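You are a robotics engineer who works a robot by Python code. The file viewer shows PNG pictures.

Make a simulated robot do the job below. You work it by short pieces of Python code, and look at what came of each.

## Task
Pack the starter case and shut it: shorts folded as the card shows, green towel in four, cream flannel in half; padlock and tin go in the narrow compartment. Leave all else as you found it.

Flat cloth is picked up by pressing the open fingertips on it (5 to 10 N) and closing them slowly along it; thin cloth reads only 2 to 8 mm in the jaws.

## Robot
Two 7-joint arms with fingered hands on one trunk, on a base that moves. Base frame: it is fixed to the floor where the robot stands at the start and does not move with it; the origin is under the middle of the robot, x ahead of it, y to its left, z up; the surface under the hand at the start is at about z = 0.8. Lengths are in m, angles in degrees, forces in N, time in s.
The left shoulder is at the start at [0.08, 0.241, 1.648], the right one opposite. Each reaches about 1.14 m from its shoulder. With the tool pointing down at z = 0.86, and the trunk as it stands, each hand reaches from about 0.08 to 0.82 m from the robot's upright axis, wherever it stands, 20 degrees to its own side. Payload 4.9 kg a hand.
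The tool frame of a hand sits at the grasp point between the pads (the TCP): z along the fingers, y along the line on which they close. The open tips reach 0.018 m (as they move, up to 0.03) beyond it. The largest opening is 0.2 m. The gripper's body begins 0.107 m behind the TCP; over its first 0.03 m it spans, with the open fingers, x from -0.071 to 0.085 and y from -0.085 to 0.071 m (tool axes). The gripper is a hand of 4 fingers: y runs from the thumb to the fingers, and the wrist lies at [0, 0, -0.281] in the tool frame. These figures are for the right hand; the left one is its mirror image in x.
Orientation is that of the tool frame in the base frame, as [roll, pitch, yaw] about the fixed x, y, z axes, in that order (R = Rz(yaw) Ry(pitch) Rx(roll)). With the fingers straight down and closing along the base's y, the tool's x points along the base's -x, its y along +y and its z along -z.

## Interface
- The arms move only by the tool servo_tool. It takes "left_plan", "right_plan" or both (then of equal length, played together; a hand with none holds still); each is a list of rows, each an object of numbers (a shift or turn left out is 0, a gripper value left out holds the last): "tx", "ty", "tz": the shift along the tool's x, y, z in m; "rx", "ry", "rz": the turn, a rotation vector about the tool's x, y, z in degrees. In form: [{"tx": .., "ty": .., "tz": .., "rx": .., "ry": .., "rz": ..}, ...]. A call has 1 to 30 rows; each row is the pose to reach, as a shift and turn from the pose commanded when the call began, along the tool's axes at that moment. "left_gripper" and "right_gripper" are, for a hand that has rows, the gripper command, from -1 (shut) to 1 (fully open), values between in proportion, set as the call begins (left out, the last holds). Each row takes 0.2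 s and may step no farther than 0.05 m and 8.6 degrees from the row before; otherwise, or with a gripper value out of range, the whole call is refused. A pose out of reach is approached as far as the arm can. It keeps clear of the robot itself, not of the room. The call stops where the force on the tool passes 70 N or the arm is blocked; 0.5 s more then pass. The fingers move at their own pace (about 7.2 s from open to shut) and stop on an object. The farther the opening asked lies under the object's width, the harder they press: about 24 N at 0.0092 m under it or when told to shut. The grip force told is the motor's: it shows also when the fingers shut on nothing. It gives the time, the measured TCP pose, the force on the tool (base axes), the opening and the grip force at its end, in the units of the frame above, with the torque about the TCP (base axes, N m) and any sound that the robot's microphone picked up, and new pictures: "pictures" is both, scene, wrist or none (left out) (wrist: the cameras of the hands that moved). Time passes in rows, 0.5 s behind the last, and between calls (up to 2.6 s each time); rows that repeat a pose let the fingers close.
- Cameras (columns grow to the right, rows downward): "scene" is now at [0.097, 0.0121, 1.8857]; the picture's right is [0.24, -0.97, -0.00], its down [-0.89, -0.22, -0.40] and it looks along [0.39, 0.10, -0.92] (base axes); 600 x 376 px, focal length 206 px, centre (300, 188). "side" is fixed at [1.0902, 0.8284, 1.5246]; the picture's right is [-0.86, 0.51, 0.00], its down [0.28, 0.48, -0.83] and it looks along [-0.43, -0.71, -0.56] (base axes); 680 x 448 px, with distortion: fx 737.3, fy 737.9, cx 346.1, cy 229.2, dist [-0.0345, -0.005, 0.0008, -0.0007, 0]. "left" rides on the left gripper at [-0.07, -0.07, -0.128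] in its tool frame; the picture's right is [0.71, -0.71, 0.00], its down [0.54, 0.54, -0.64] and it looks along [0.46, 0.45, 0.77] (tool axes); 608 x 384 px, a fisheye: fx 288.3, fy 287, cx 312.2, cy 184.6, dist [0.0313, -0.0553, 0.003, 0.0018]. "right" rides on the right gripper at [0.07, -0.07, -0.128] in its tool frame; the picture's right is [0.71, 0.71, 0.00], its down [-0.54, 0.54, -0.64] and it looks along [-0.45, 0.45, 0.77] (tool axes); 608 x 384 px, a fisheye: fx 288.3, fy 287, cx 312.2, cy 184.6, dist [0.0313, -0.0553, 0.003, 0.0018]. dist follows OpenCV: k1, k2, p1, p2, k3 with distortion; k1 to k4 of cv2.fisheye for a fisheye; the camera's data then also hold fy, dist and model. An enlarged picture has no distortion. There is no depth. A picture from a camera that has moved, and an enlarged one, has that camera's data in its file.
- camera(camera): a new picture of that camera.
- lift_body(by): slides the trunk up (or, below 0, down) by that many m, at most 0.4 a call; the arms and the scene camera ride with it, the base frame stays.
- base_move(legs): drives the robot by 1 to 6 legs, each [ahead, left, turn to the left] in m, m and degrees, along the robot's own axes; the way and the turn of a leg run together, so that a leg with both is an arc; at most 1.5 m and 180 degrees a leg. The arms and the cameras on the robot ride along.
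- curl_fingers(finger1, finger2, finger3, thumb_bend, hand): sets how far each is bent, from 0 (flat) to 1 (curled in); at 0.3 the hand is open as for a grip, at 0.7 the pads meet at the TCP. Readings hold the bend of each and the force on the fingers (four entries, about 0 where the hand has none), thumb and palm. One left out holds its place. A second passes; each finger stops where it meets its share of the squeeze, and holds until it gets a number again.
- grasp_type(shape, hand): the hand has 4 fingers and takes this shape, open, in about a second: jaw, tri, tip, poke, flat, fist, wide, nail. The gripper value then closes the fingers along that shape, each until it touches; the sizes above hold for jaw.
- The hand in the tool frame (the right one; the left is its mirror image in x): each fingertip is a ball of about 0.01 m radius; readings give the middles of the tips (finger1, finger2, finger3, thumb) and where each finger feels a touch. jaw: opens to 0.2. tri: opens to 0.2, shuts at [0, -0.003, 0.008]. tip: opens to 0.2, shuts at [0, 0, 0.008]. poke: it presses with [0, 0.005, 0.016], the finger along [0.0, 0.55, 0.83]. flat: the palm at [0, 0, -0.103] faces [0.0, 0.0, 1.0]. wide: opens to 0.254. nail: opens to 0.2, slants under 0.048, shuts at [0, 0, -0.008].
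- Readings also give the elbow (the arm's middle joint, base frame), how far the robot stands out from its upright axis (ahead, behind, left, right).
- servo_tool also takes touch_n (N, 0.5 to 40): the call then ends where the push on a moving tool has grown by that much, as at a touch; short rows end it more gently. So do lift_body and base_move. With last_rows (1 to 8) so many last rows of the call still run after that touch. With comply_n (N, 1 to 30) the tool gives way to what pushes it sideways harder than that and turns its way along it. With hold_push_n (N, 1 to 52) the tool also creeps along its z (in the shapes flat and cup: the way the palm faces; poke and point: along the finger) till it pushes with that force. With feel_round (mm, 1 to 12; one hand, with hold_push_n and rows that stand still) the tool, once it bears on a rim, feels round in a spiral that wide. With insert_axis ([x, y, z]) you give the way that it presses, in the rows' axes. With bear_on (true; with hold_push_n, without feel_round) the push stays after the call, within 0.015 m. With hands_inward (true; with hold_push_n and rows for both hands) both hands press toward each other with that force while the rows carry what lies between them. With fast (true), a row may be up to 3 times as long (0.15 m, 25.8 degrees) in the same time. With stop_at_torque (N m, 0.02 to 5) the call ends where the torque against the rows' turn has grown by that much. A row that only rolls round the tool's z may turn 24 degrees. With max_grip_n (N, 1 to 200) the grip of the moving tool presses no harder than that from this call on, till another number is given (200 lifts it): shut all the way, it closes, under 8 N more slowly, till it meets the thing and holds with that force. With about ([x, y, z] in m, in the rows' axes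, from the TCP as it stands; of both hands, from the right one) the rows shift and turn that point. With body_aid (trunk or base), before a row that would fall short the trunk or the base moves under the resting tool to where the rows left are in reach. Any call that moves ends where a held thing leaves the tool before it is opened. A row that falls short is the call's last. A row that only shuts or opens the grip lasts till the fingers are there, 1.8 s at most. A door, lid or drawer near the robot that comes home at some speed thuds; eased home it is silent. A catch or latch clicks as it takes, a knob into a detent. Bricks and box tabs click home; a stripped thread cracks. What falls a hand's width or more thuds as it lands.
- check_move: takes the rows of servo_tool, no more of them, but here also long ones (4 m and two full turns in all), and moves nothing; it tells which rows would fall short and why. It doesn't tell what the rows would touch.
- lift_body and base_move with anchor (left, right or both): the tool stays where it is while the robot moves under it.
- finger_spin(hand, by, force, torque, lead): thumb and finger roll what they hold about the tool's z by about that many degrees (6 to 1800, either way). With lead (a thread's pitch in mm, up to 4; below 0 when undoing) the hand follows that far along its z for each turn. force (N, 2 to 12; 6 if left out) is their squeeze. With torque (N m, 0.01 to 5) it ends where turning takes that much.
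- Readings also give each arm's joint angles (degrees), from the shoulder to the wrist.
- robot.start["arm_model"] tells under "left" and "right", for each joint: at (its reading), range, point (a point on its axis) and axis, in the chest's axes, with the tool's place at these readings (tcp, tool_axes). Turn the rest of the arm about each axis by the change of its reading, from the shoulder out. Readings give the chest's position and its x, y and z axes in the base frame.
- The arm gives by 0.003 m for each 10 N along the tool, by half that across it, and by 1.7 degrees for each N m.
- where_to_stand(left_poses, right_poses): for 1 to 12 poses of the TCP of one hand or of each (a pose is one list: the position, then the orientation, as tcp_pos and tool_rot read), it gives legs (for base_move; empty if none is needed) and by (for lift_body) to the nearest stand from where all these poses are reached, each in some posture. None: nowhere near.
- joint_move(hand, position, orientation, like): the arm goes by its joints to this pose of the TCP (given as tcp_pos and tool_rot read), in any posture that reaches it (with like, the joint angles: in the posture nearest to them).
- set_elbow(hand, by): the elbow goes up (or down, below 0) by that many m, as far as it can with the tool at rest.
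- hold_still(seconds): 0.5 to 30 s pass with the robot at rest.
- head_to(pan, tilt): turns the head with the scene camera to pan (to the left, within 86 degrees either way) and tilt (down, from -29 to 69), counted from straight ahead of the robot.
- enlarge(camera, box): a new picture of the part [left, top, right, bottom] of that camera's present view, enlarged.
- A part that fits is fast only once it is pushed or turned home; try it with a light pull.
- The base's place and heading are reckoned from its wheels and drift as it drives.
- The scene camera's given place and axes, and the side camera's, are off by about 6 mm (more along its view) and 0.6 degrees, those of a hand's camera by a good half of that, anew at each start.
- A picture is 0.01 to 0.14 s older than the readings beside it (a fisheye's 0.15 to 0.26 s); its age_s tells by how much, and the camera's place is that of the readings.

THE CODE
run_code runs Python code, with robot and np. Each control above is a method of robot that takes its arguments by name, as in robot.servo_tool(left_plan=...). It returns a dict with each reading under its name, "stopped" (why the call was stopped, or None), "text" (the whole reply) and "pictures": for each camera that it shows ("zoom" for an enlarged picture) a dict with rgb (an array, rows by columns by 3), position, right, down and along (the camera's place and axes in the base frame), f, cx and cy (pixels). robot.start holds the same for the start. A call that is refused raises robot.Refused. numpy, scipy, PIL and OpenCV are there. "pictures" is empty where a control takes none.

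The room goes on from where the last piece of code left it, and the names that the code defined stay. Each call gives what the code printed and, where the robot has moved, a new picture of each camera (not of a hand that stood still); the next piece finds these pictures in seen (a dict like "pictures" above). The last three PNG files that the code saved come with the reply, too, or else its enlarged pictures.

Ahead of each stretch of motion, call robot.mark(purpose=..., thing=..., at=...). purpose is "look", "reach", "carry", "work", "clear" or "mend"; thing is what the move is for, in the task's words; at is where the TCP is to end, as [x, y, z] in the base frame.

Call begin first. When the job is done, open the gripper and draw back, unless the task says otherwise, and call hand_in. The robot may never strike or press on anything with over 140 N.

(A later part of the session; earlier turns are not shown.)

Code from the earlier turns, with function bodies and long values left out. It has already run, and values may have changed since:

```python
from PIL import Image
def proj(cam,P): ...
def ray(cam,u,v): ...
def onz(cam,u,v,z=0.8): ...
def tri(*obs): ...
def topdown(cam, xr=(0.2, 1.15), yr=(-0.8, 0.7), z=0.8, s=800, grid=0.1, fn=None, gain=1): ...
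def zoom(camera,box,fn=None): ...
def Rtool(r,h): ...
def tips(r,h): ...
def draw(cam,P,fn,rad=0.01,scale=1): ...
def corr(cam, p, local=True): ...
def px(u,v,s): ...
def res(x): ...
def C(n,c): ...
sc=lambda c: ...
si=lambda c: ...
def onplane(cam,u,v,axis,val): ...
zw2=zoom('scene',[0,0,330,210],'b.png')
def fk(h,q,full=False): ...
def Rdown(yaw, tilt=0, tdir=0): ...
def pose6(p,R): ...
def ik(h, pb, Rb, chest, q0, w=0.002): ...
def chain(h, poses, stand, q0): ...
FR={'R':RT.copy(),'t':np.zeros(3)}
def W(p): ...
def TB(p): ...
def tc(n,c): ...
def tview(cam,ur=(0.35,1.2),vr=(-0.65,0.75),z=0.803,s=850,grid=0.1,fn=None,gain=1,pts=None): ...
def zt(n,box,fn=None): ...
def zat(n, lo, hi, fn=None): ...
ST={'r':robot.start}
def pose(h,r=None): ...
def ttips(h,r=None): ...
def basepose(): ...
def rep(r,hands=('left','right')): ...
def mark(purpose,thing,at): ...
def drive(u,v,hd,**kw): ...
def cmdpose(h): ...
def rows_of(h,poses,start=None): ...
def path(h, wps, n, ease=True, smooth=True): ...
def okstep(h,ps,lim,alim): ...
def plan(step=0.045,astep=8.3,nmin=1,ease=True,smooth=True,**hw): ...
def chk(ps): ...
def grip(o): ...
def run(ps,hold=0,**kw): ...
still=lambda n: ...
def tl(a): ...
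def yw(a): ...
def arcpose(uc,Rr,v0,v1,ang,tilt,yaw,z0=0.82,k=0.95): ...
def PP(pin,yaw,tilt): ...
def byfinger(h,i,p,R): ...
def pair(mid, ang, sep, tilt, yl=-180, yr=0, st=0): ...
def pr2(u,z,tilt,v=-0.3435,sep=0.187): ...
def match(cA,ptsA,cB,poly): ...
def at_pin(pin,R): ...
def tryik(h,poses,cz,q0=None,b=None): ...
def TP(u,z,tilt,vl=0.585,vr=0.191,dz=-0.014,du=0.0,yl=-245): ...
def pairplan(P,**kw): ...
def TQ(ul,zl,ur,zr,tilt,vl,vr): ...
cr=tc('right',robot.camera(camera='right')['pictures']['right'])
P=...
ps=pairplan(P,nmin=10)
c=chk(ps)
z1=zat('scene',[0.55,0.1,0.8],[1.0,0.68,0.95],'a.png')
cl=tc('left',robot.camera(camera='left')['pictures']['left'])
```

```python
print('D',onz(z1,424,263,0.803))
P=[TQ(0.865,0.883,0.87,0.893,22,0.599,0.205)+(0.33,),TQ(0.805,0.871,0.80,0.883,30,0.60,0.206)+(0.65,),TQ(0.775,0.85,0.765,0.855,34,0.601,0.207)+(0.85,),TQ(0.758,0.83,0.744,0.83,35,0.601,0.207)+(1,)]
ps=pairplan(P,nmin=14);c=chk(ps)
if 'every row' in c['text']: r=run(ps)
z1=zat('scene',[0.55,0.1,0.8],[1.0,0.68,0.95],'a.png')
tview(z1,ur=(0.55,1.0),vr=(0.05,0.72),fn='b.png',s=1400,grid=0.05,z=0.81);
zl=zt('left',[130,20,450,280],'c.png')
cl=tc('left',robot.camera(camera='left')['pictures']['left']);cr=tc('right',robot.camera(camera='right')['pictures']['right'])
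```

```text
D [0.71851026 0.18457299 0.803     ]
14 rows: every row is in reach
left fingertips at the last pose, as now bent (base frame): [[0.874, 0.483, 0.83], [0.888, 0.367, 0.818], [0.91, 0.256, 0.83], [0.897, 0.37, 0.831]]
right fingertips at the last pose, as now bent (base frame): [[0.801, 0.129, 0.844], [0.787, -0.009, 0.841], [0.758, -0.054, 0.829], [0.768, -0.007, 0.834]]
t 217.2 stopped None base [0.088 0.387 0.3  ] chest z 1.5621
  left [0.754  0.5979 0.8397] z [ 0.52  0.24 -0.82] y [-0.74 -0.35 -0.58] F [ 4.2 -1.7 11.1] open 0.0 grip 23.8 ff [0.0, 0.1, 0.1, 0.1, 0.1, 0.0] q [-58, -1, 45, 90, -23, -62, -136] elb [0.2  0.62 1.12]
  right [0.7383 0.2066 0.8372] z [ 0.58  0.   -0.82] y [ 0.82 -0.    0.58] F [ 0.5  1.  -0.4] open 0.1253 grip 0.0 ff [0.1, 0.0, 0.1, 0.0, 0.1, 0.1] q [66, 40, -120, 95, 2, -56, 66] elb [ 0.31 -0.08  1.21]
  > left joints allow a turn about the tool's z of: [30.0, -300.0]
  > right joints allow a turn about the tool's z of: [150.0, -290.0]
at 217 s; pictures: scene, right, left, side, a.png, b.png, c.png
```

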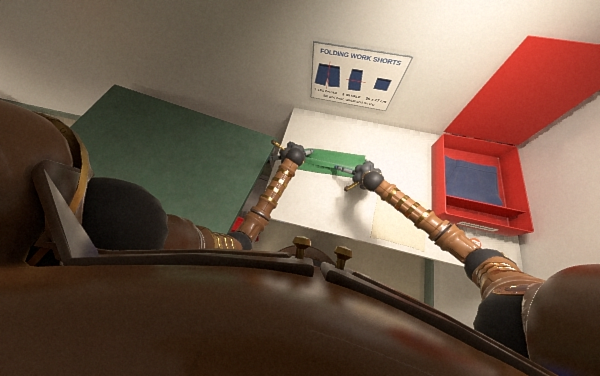

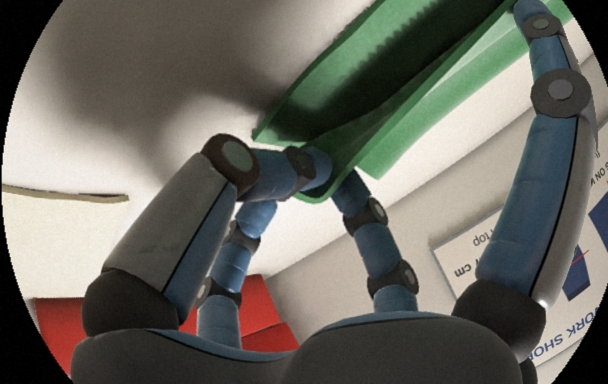

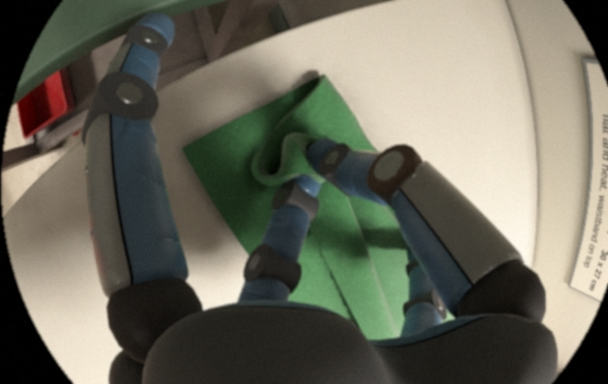

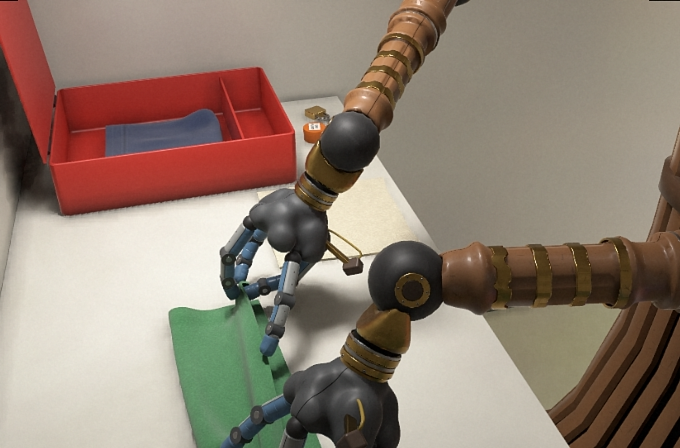

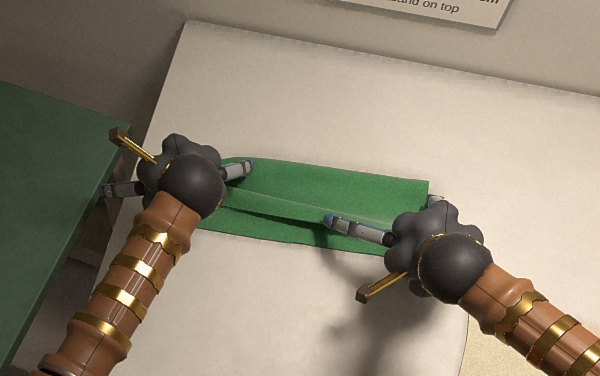

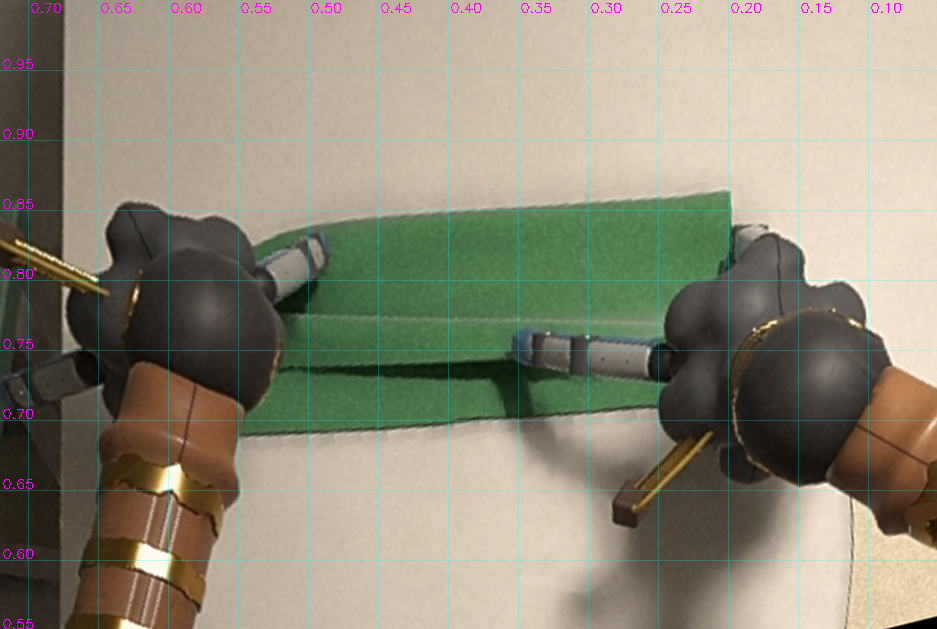

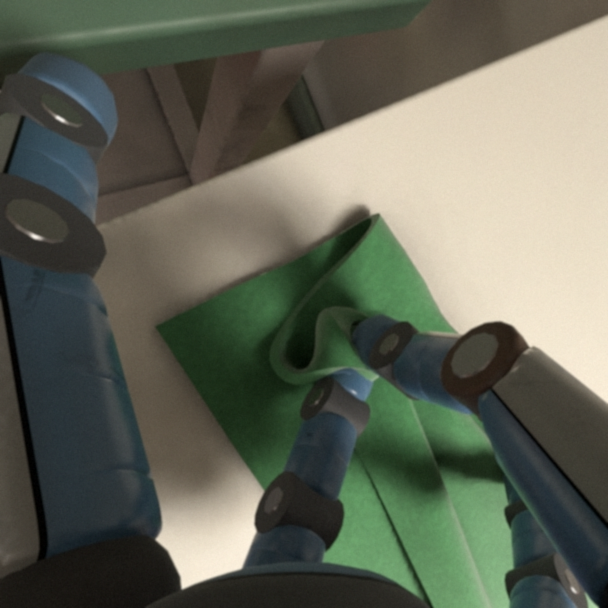

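```python
print('A',onz(cl,184,149,0.803),'fold',onz(cl,325,75,0.812))
mark('clear','green towel',[0.67,0.207,0.86])
P=[TQ(0.757,0.832,0.744,0.83,14,0.603,0.208)+(1,)]
ps=pairplan(P,nmin=4);r=run(ps)
robot.curl_fingers(finger2=0.63,thumb_bend=0.63,hand='right')
r=rep(robot.servo_tool(left_plan=still(4),left_gripper=grip(0.035)))
print(r['left_fingertips'],r['right_fingertips'])
z1=zat('scene',[0.55,0.1,0.8],[1.0,0.68,0.95],'a.png')
tview(z1,ur=(0.55,1.0),vr=(0.05,0.72),fn='b.png',s=1400,grid=0.05,z=0.81);
zl=zt('left',[130,20,450,280],'c.png')
```

```text
A [0.69682932 0.64007065 0.803     ] fold [0.79861306 0.64182241 0.812     ]
t 218.4 stopped None base [0.088 0.387 0.3  ] chest z 1.5616
  left [0.7564 0.602  0.8392] z [ 0.22  0.1  -0.97] y [-0.88 -0.41 -0.24] F [ 3.1 -1.5  7.1] open 0.0 grip 24.4 ff [0.0, 0.0, 0.1, 0.0, 0.1, 0.1] q [-47, 13, 50, 84, -15, -80, -158] elb [0.28 0.56 1.13]
  right [0.7423 0.2072 0.8368] z [ 0.24 -0.   -0.97] y [0.97 0.   0.24] F [ 0.7  0.2 -0.3] open 0.1253 grip 0.1 ff [0.0, 0.0, 0.1, 0.0, 0.1, 0.1] q [52, 46, -108, 88, 33, -67, 53] elb [ 0.39 -0.07  1.24]
  > left joints allow a turn about the tool's z of: [10.0, -360.0]
  > right joints allow a turn about the tool's z of: [150.0, -270.0]
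t 222.5 stopped None base [0.088 0.387 0.3  ] chest z 1.5616
  left [0.7564 0.6027 0.8412] z [ 0.21  0.1  -0.97] y [-0.88 -0.41 -0.24] F [ 1.6 -0.4  0.3] open 0.0338 grip 0.1 ff [0.0, 0.0, 0.0, 0.2, 0.0, 0.0] q [-47, 14, 50, 84, -16, -80, -159] elb [0.28 0.56 1.13]
  right [0.7428 0.2062 0.8367] z [ 0.24 -0.01 -0.97] y [0.97 0.   0.24] F [ 0.5 -2.  -0.2] open 0.1284 grip 0.0 ff [0.0, 0.0, 0.0, 0.0, 0.1, 0.1] q [52, 46, -108, 88, 33, -67, 53] elb [ 0.39 -0.07  1.24]
  > left joints allow a turn about the tool's z of: [10.0, -360.0]
[[-0.1462, -0.0001, -0.0128], [-0.0004, 0.0277, 0.0089], [0.1442, 0.0, -0.0103], [0.0006, -0.0279, 0.0079]] [[0.139, 0.0003, -0.0104], [0.0001, 0.0269, 0.0097], [-0.0489, -0.0004, 0.0078], [0.0003, -0.0271, 0.0085]]
at 223 s; pictures: scene, right, left, side, a.png, b.png, c.png
```

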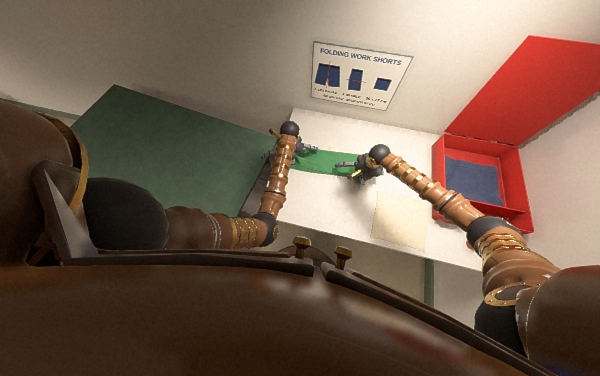

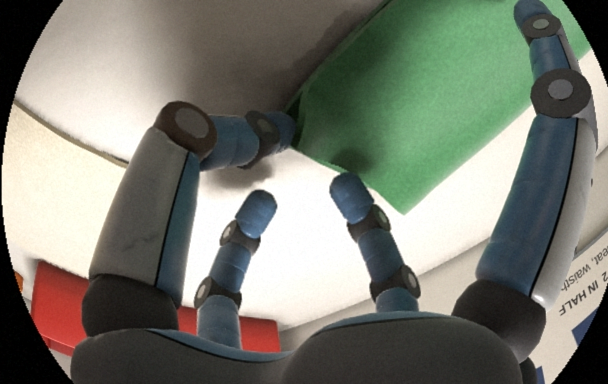

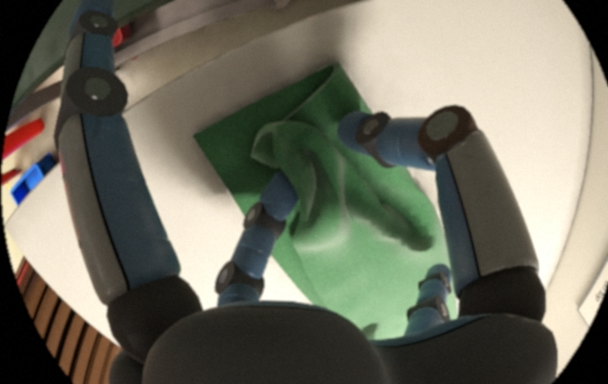

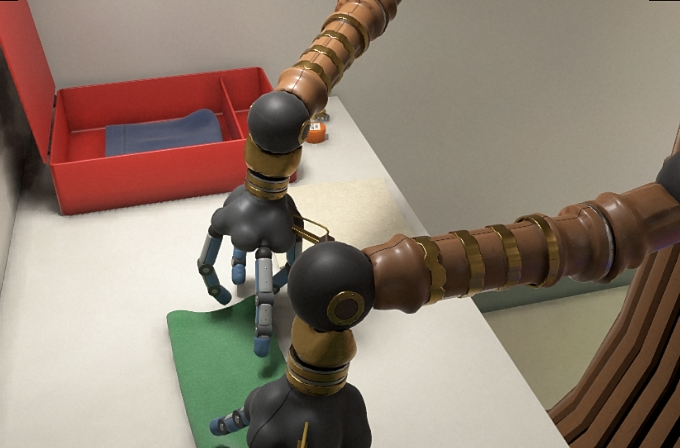

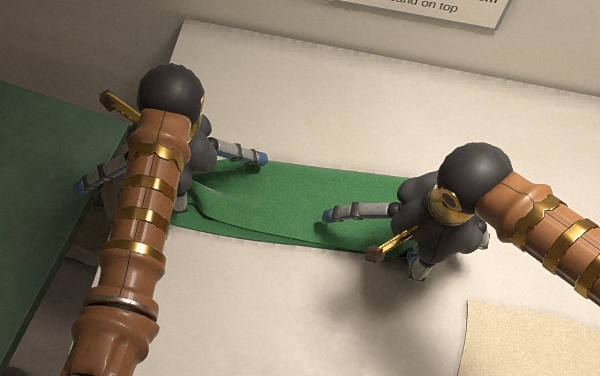

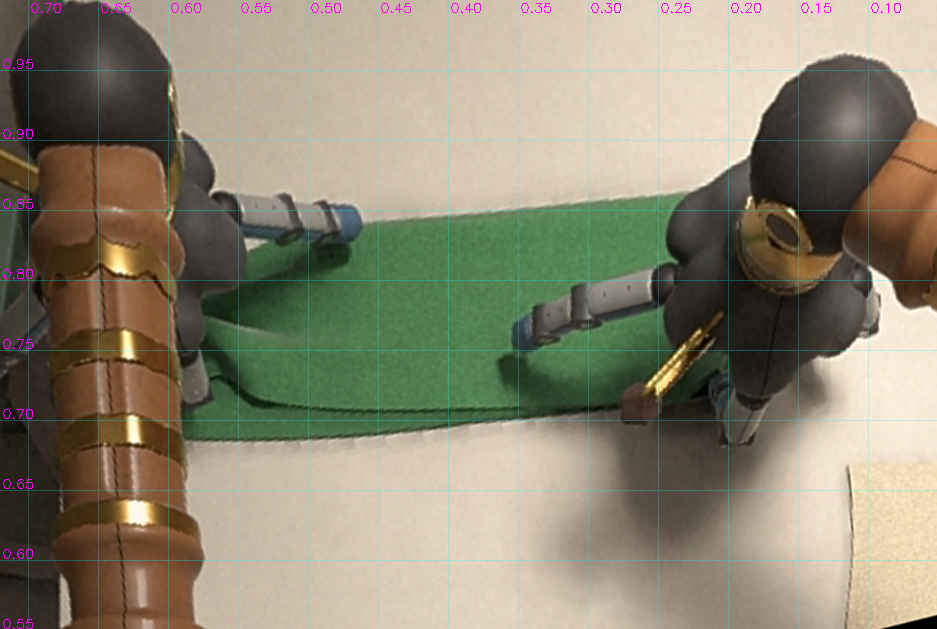

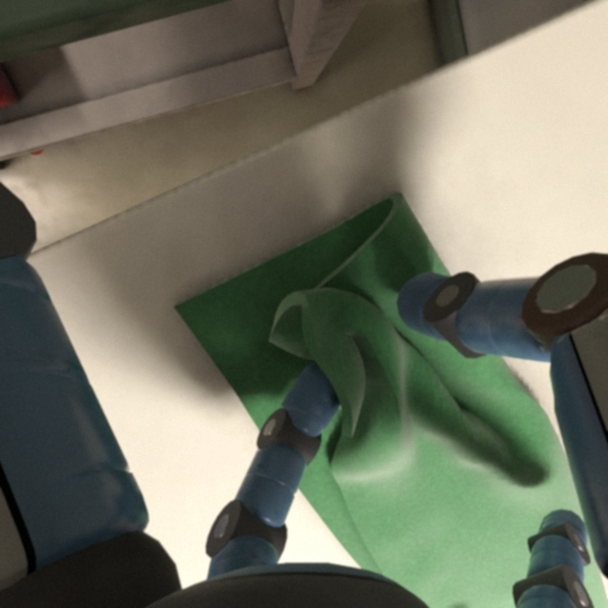

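```python
cs=tc('scene',robot.camera(camera='scene')['pictures']['scene'])
zg=zt('scene',[60,70,290,260],'a.png')
FRs=dict(FR)
print('green far-left',tri((tc('scene',zw2),283,80),(cs,86,84)))
cl=tc('left',robot.camera(camera='left')['pictures']['left'])
zl=zt('left',[220,70,380,250],'b.png')
print(ttips('left').round(3))
for z in (0.8,0.85,0.9): print(onz(z1,129,124,z).round(3))
```

```text
green far-left (array([-0.28  , -0.658 ,  2.3553]), [0.0593, 0.0593])
[[0.693 0.734 0.854]
 [0.734 0.593 0.826]
 [0.814 0.471 0.85 ]
 [0.783 0.614 0.84 ]]
[0.862 0.709 0.8  ]
[0.829 0.694 0.85 ]
[0.795 0.678 0.9  ]
at 223 s; pictures: a.png, b.png
```

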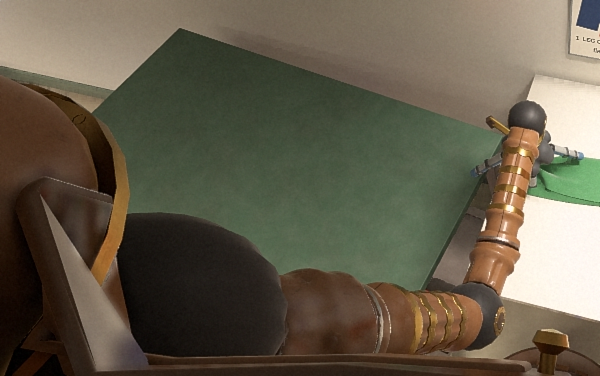

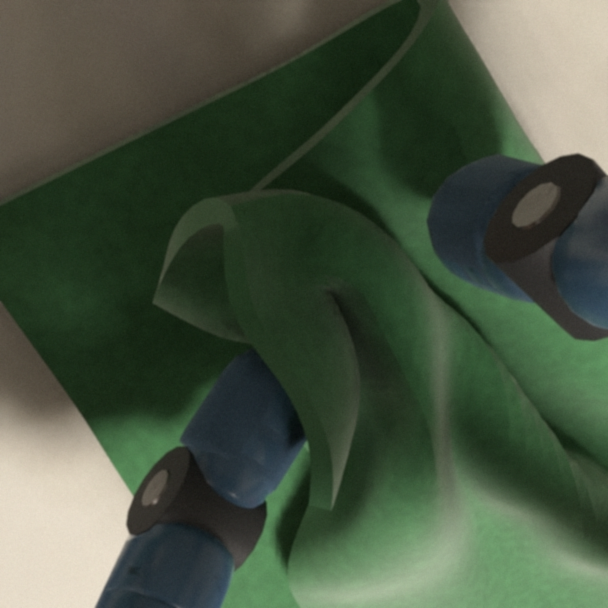

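```python
zg2=zt('left',[0,0,220,160],'a.png')
zg3=zt('scene',[215,115,285,225],'b.png')
```

```text
at 223 s; pictures: a.png, b.png
```

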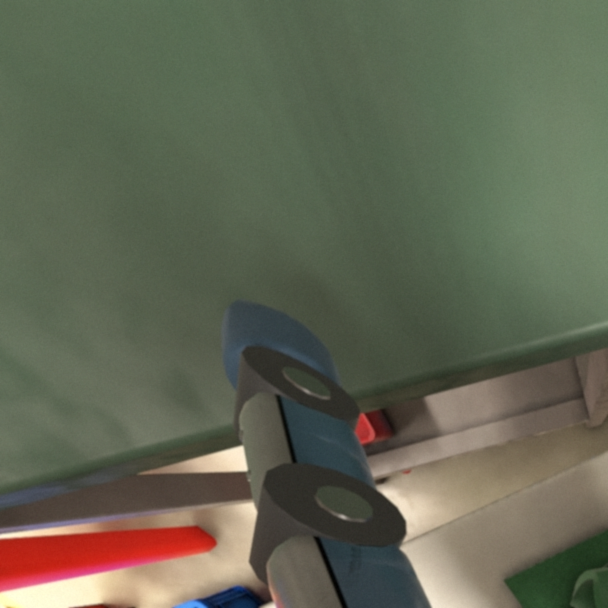

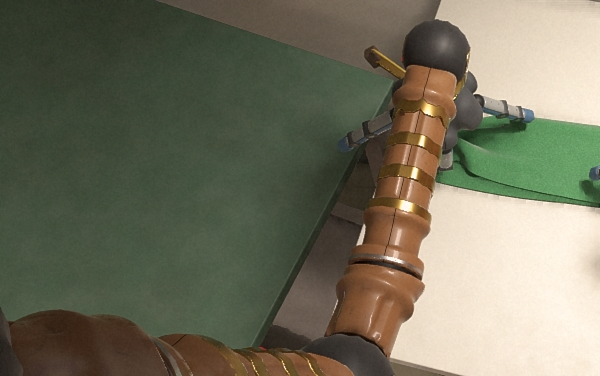

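```python
cs=tc('scene',robot.camera(camera='scene')['pictures']['scene']);cd=tc('side',robot.camera(camera='side')['pictures']['side'])
cl=tc('left',robot.camera(camera='left')['pictures']['left'])
im=np.vstack([np.pad(cs['rgb'],((0,0),(0,80),(0,0))),cd['rgb']]);Image.fromarray(im).save('a.png')
Image.fromarray(cl['rgb']).resize((1216,768),Image.BICUBIC).save('b.png')
z=zat('side',(0.62,0.1,0.8),(0.92,0.72,0.86),'c.png')
r=rep(ST['r']);print(ttips('left'),ttips('right'))
```

```text
t 222.5 stopped None base [0.088 0.387 0.3  ] chest z 1.5616
  left [0.7564 0.6027 0.8412] z [ 0.21  0.1  -0.97] y [-0.88 -0.41 -0.24] F [ 1.6 -0.4  0.3] open 0.0338 grip 0.1 ff [0.0, 0.0, 0.0, 0.2, 0.0, 0.0] q [-47, 14, 50, 84, -16, -80, -159] elb [0.28 0.56 1.13]
  right [0.7428 0.2062 0.8367] z [ 0.24 -0.01 -0.97] y [0.97 0.   0.24] F [ 0.5 -2.  -0.2] open 0.1284 grip 0.0 ff [0.0, 0.0, 0.0, 0.0, 0.1, 0.1] q [52, 46, -108, 88, 33, -67, 53] elb [ 0.39 -0.07  1.24]
  > left joints allow a turn about the tool's z of: [10.0, -360.0]
[[0.69265485 0.73427694 0.85442994]
 [0.73360597 0.59279091 0.82603841]
 [0.81444219 0.47066648 0.85045604]
 [0.78293765 0.61429931 0.84007885]] [[0.74060339 0.34529195 0.84613571]
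 [0.77127588 0.20632543 0.83379535]
 [0.74432716 0.15730117 0.82929107]
 [0.71858961 0.20646312 0.82189504]]
at 223 s; pictures: a.png, b.png, c.png
```

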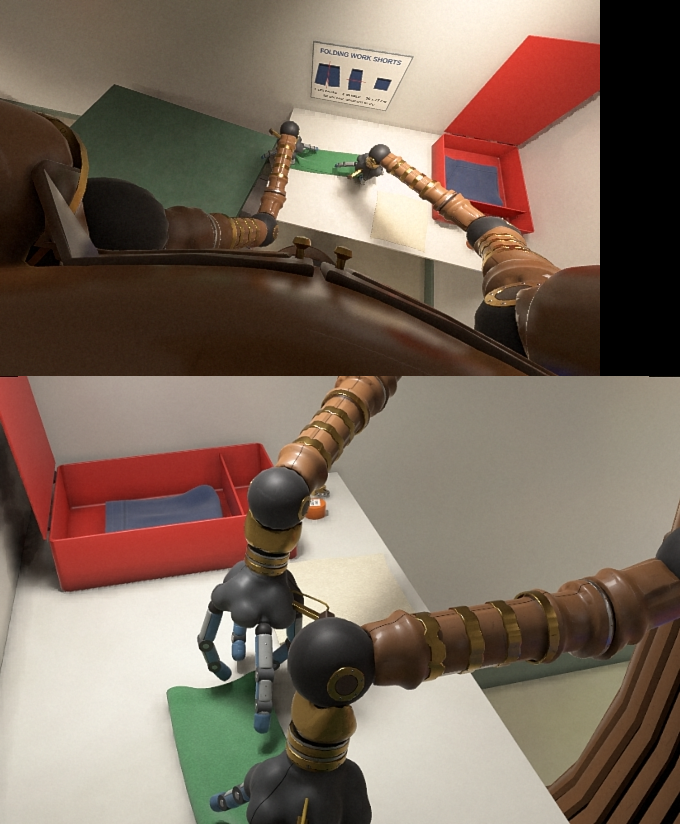

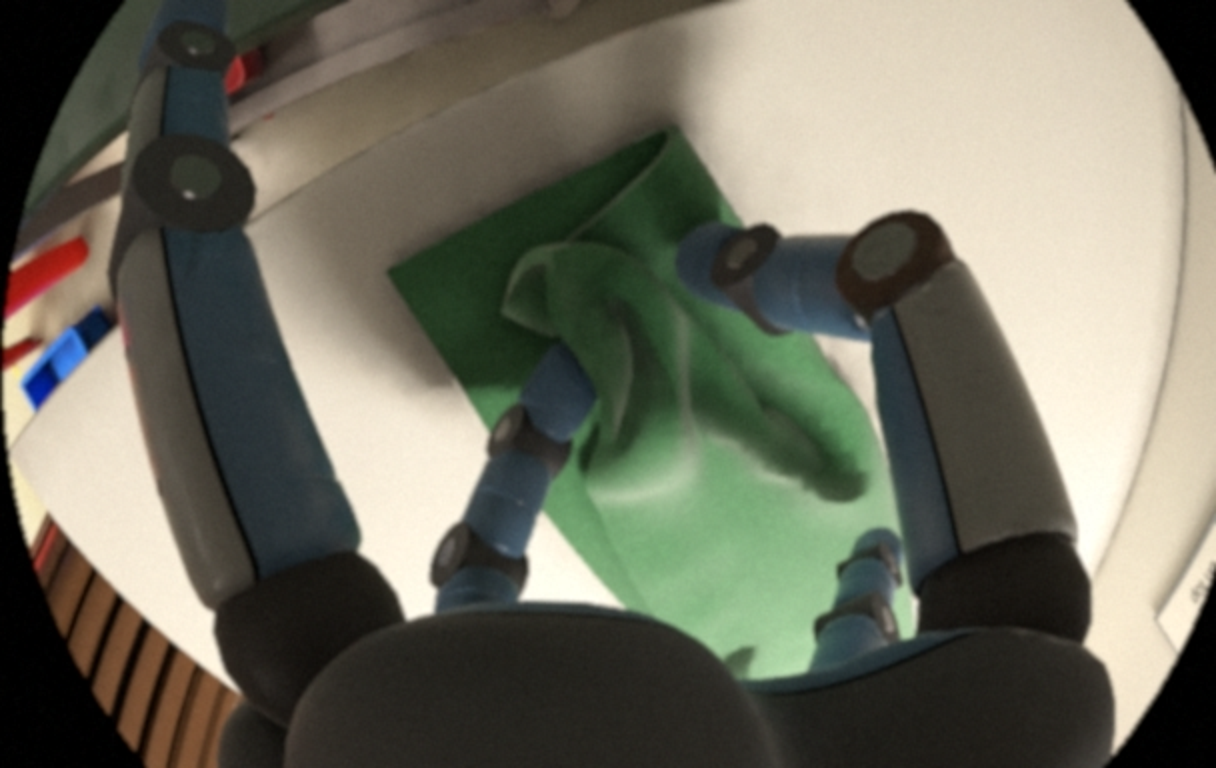

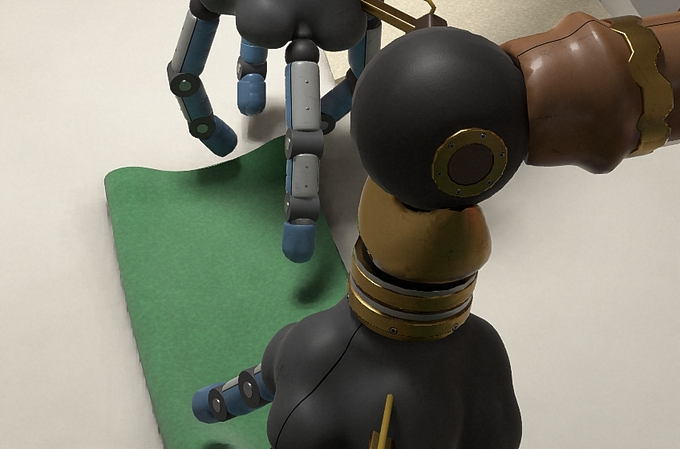

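```python
z1=zt('left',[170,40,470,300],'a.png')
z1['rgb']=np.clip(z1['rgb'].astype(float)*1.5,0,255).astype(np.uint8);Image.fromarray(z1['rgb']).resize((z1['rgb'].shape[1]*2,z1['rgb'].shape[0]*2),Image.BICUBIC).save('a.png')
tview(cl,(0.6,0.95),(0.35,0.8),z=0.81,s=2200,grid=0.05,fn='b.png',gain=1.3,pts=ttips('left'))
print(z1['rgb'].shape,cl['position'])
z2=zat('scene',(0.62,0.1,0.8),(0.92,0.8,0.86),'c.png')
```

```text
(608, 608, 3) [0.76096069 0.68103119 0.9835    ]
at 223 s; pictures: a.png, b.png, c.png
```

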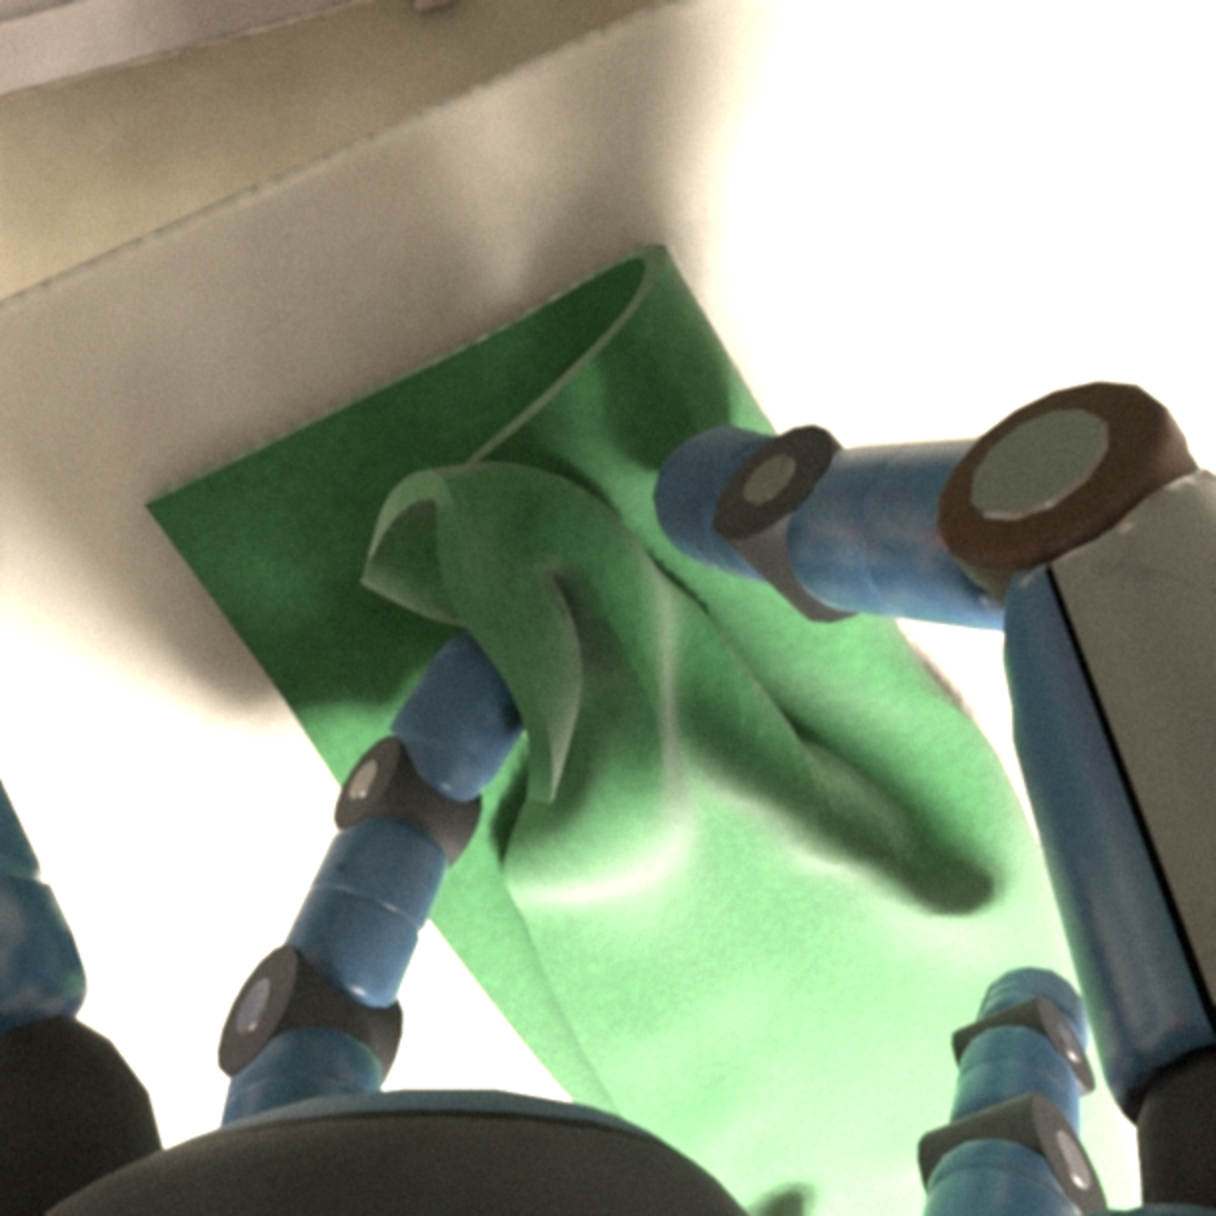

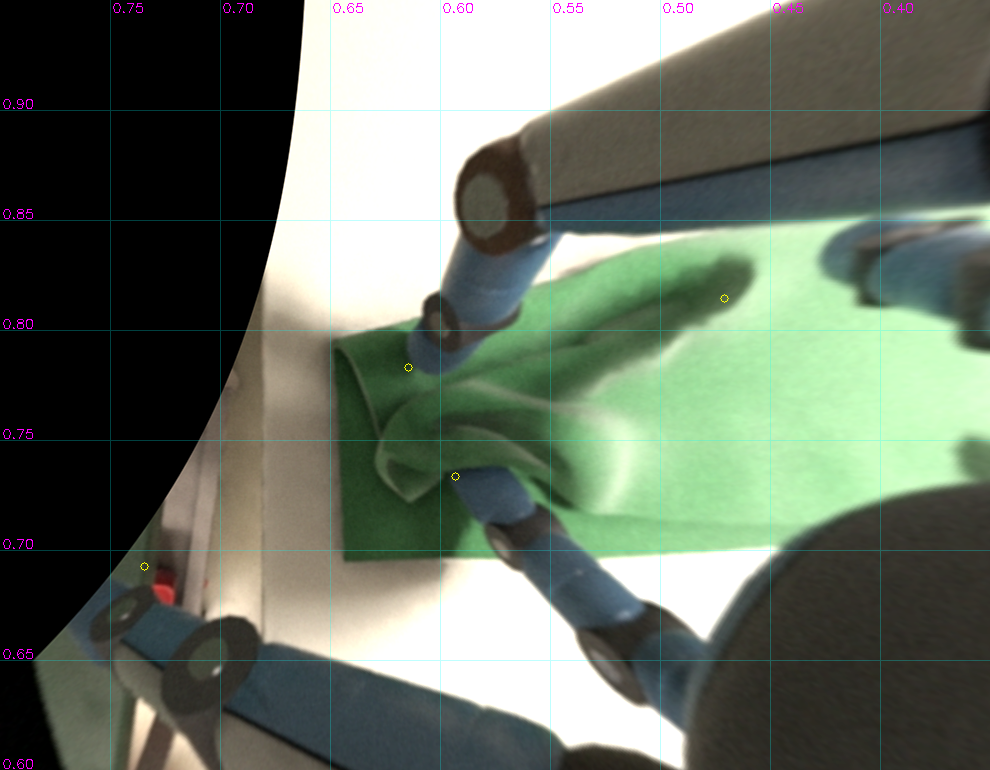

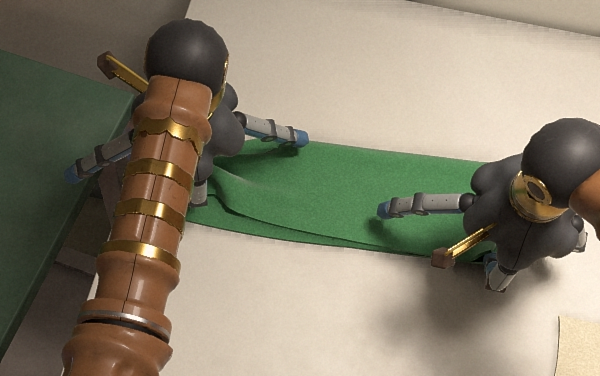

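```python
psA=plan(left=[((0.728,0.622,0.846),Rdown(-245,13,35),0.22),((0.675,0.645,0.895),Rdown(-235,10,35),0.5),((0.60,0.63,1.0),Rdown(-180,25,-50),1.0)],
         right=[((0.738,0.21,0.875),Rdown(-85,10,0),0.25),((0.762,0.31,0.905),Rdown(-42,4,0),0.62),((0.778,0.412,0.865),Rdown(0,0,0),1.0)],nmin=16)
chk(psA)
tryik('right',[psA['right'][i] for i in (4,8,12,-1)]+[((0.778,0.412,0.82),Rdown(0)),((0.778,0.412,1.08),Rdown(0))],1.562)
tryik('left',[psA['left'][i] for i in (4,8,12,-1)],1.562)
```

```text
19 rows: every row is in reach
left fingertips at the last pose, as now bent (base frame): [[0.608, 0.478, 0.964], [0.74, 0.413, 0.993], [0.88, 0.414, 1.043], [0.757, 0.462, 0.977]]
right fingertips at the last pose, as now bent (base frame): [[0.728, 0.22, 0.875], [0.87, 0.207, 0.856], [0.909, 0.168, 0.857], [0.855, 0.155, 0.857]]
1.562 right [0.74 0.21 0.87] [  51.   49. -106.   90.   39.  -72.   48.] 0.0 0.0 [ 0.4  -0.08  1.26]
1.562 right [0.75 0.26 0.9 ] [  40.   55. -105.   87.   49.  -72.   27.] 0.0 0.0 [ 0.46 -0.05  1.3 ]
1.562 right [0.77 0.34 0.9 ] [  27.   59. -103.   78.   58.  -71.    1.] 0.0 0.0 [0.52 0.02 1.32]
1.562 right [0.78 0.41 0.86] [  11.   58. -101.   61.   66.  -67.  -32.] 0.0 0.0 [0.54 0.12 1.32]
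1.562 right [0.78 0.41 0.82] [   7.   56. -100.   52.   66.  -63.  -36.] 0.0 0.0 [0.53 0.14 1.31]
1.562 right [0.78 0.41 1.08] [ 19.  72. -96.  84.  73. -83. -23.] 0.0 0.0 [0.58 0.05 1.42]
1.562 left [0.73 0.62 0.85] [ -48.   10.   50.   88.  -15.  -84. -157.] 0.0 0.0 [0.26 0.57 1.13]
1.562 left [0.68 0.64 0.89] [ -50.    4.   50.  100.   -9.  -94. -148.] 0.0 0.0 [0.22 0.61 1.12]
1.562 left [0.64 0.64 0.94] [ -47.   -3.   51.  111.    9. -101. -123.] 0.0 0.0 [0.19 0.65 1.11]
1.562 left [0.6  0.63 1.  ] [-36. -12.  44. 124.  29. -99. -87.] 0.0 0.0 [0.13 0.69 1.12]
at 223 s; pictures: scene, side
```

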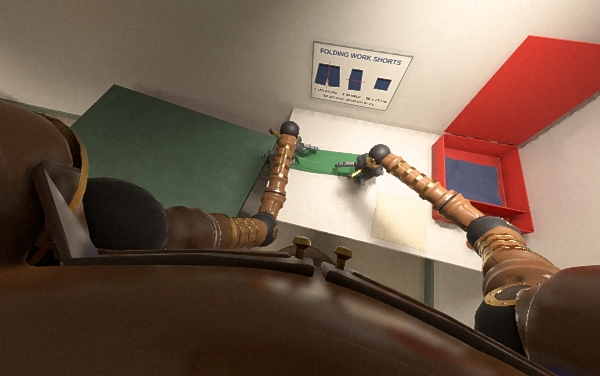

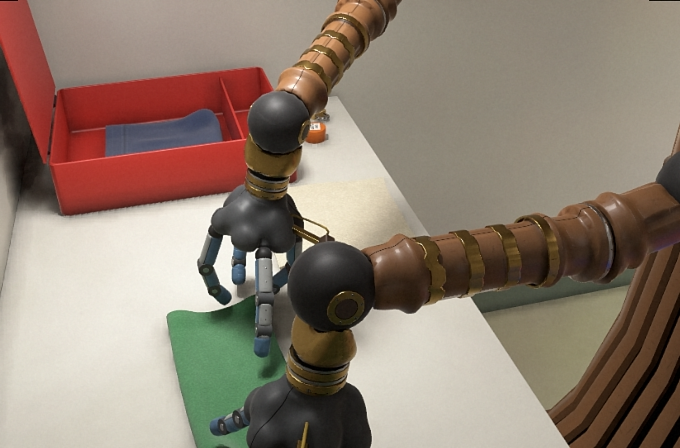

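```python
mark('reach','green towel',(0.778,0.412,0.865))
r=run(psA,right_gripper=grip(0.05))
print(ttips('right').round(3))
cs=tc('scene',robot.camera(camera='scene')['pictures']['scene']);cl=tc('left',robot.camera(camera='left')['pictures']['left']);cr=tc('right',robot.camera(camera='right')['pictures']['right'])
a=tview(cl,(0.62,0.95),(0.1,0.72),z=0.808,s=1600,grid=0.05,gain=1.2);b=tview(cr,(0.62,0.95),(0.1,0.72),z=0.808,s=1600,grid=0.05,gain=1.2)
Image.fromarray(np.vstack([a,b])).save('a.png')
z2=zat('scene',(0.62,0.1,0.8),(0.92,0.72,0.86),'c.png');tview(z2,(0.62,0.95),(0.1,0.72),z=0.808,s=1600,grid=0.05,gain=1.2,fn='b.png');
```

```text
t 227.4 stopped None base [0.088 0.387 0.3  ] chest z 1.5613
  left [0.5961 0.6299 0.9921] z [ 0.28 -0.32 -0.91] y [-0.05 -0.95  0.32] F [ 1.4 -0.2  0.2] open 0.0336 grip 0.0 ff [0.0, 0.0, 0.0, 0.0, 0.0, 0.0] q [-41, -15, 46, 124, 31, -96, -86] elb [0.12 0.71 1.12]
  right [0.7792 0.4121 0.8646] z [-0.01  0.   -1.  ] y [ 0.01  1.   -0.  ] F [ 0.6 -0.7 -0.1] open 0.0487 grip 0.1 ff [0.1, 0.0, 0.1, 0.1, 0.0, 0.0] q [11, 59, -102, 61, 67, -67, -31] elb [0.55 0.11 1.33]
  > left joints allow a turn about the tool's z of: [130.0, -260.0]
  > right joints allow a turn about the tool's z of: [220.0, -140.0]
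[[0.634 0.413 0.879]
 [0.78  0.447 0.856]
 [0.925 0.412 0.877]
 [0.778 0.377 0.856]]
at 227 s; pictures: scene, right, left, side, a.png, c.png, b.png
```

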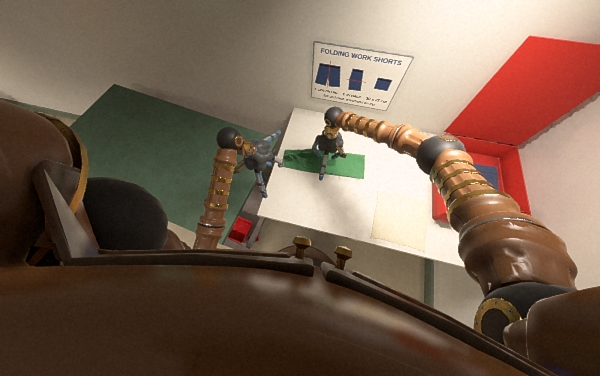

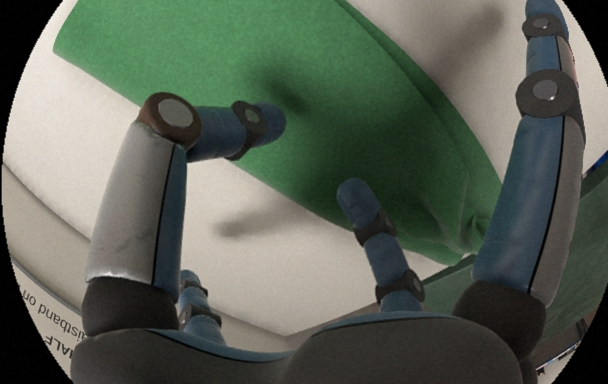

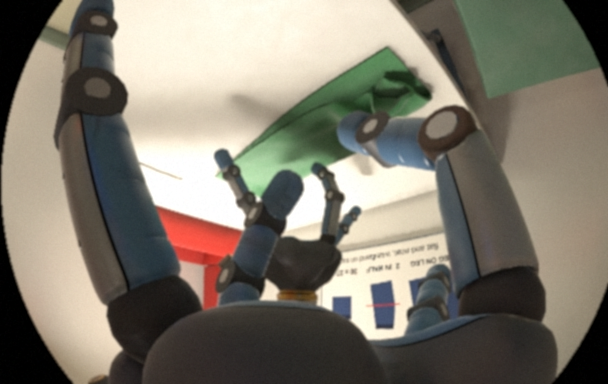

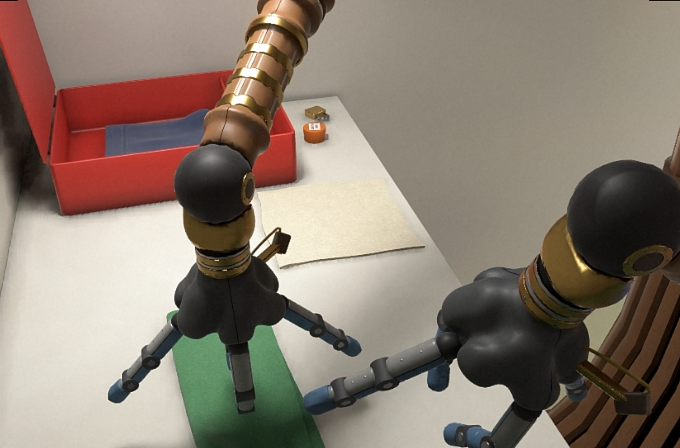

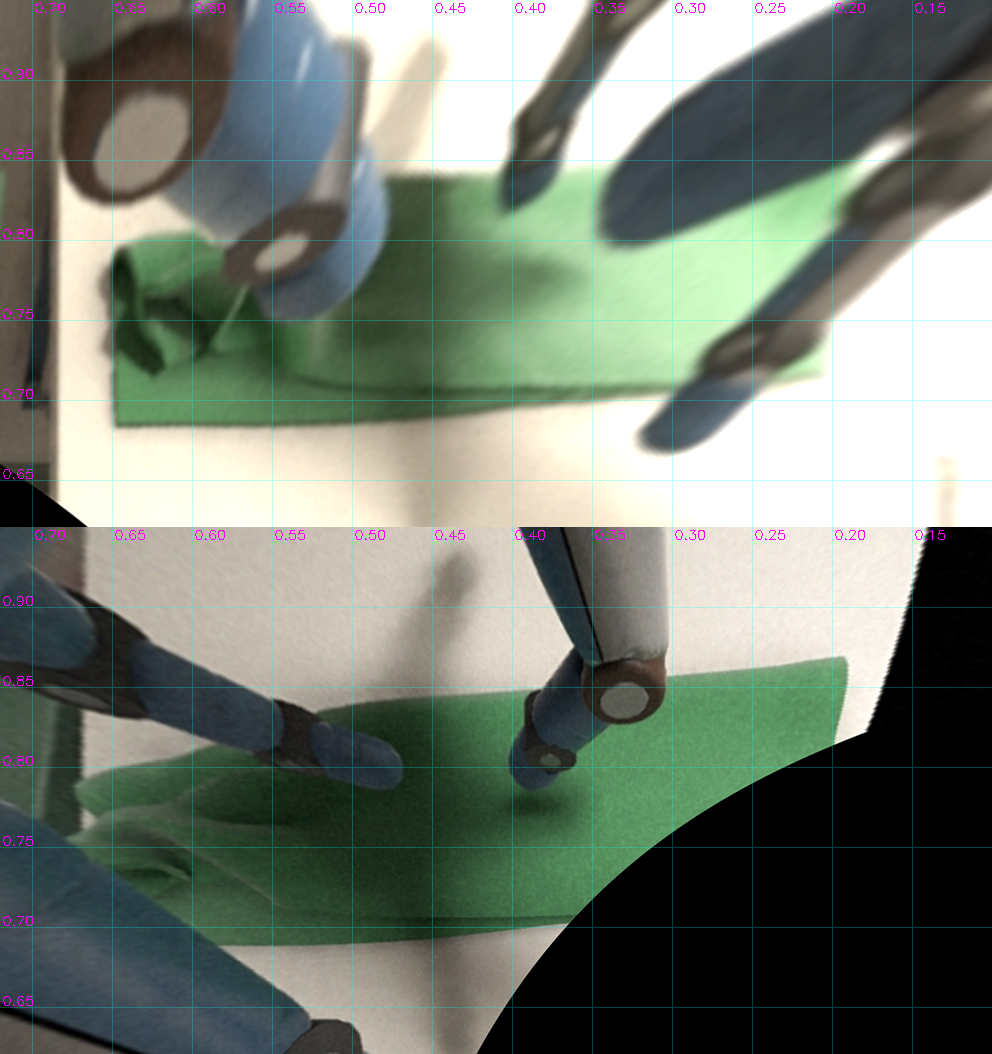

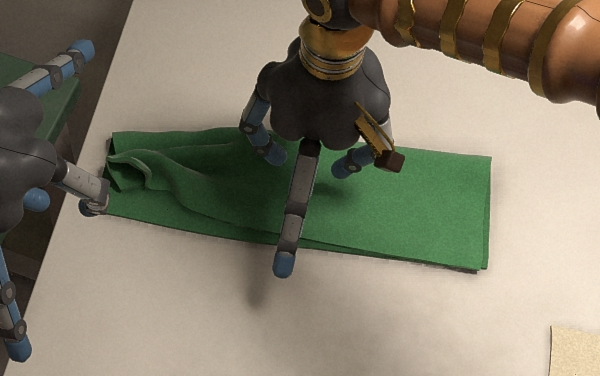

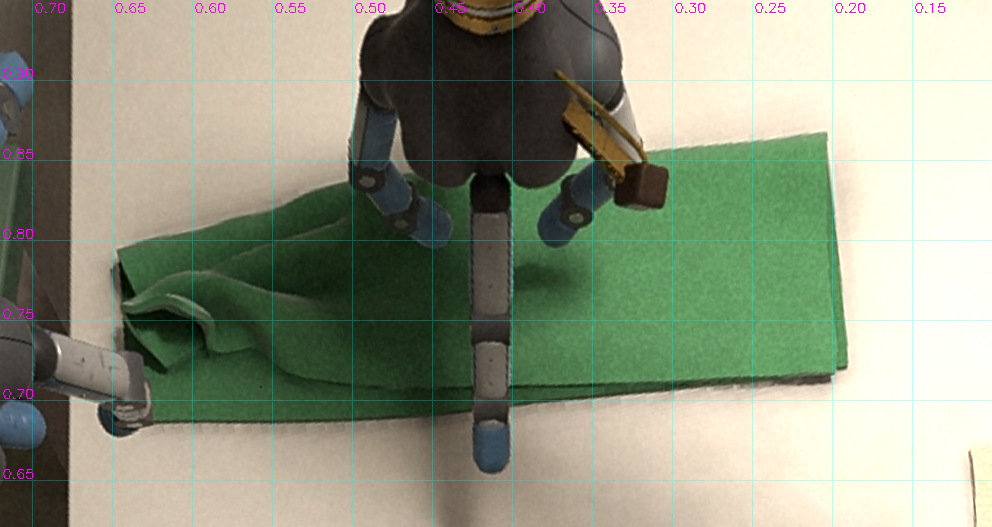

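```python
mark('reach','green towel',(0.776,0.420,0.822))
ps=plan(right=[((0.776,0.420,0.829),Rdown(3.5))],nmin=4)
r=run(ps)
mark('work','green towel',(0.776,0.420,0.822))
r=rep(robot.servo_tool(right_plan=still(5),hold_push_n=8),('right',))
r=rep(robot.servo_tool(right_plan=still(9),right_gripper=-1,hold_push_n=8),('right',))
t=ttips('right');print(t.round(3),np.linalg.norm(t[1]-t[3]))
z2=zat('scene',(0.62,0.1,0.8),(0.92,0.72,0.86),'c.png')
```

```text
t 229.0 stopped None base [0.088 0.387 0.3  ] chest z 1.5622
  right [0.7754 0.4203 0.8296] z [-0.  0. -1.] y [-0.07  1.    0.  ] F [ 0.7 -0.6  0.5] open 0.0487 grip 0.1 ff [0.0, 0.0, 0.0, 0.1, 0.0, 0.0] q [8, 57, -102, 55, 67, -63, -37] elb [0.54 0.14 1.31]
  > right joints allow a turn about the tool's z of: [220.0, -130.0]
t 230.4 stopped None base [0.088 0.387 0.3  ] chest z 1.5623
  right [0.7759 0.4202 0.8239] z [ 0. -0. -1.] y [-0.07  1.   -0.  ] F [ 0.5 -0.8  5.6] open 0.0516 grip 0.0 ff [0.0, 0.0, 0.1, 0.0, 0.0, 0.0] q [7, 57, -102, 54, 67, -62, -38] elb [0.54 0.14 1.31]
  > right joints allow a turn about the tool's z of: [220.0, -130.0]
t 234.2 stopped None base [0.088 0.387 0.3  ] chest z 1.5623
  right [0.776  0.4205 0.8224] z [ 0.  0. -1.] y [-0.07  1.    0.  ] F [ 0.6 -1.2  8.2] open 0.0103 grip 24.2 ff [0.1, 0.1, 0.1, 0.0, 0.1, 0.0] q [7, 57, -102, 54, 67, -62, -38] elb [0.54 0.14 1.31]
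  > right joints allow a turn about the tool's z of: [220.0, -130.0]
[[0.661 0.413 0.816]
 [0.775 0.435 0.815]
 [0.892 0.429 0.817]
 [0.777 0.411 0.816]] 0.02472043688934316
at 234 s; pictures: scene, right, side, c.png
```

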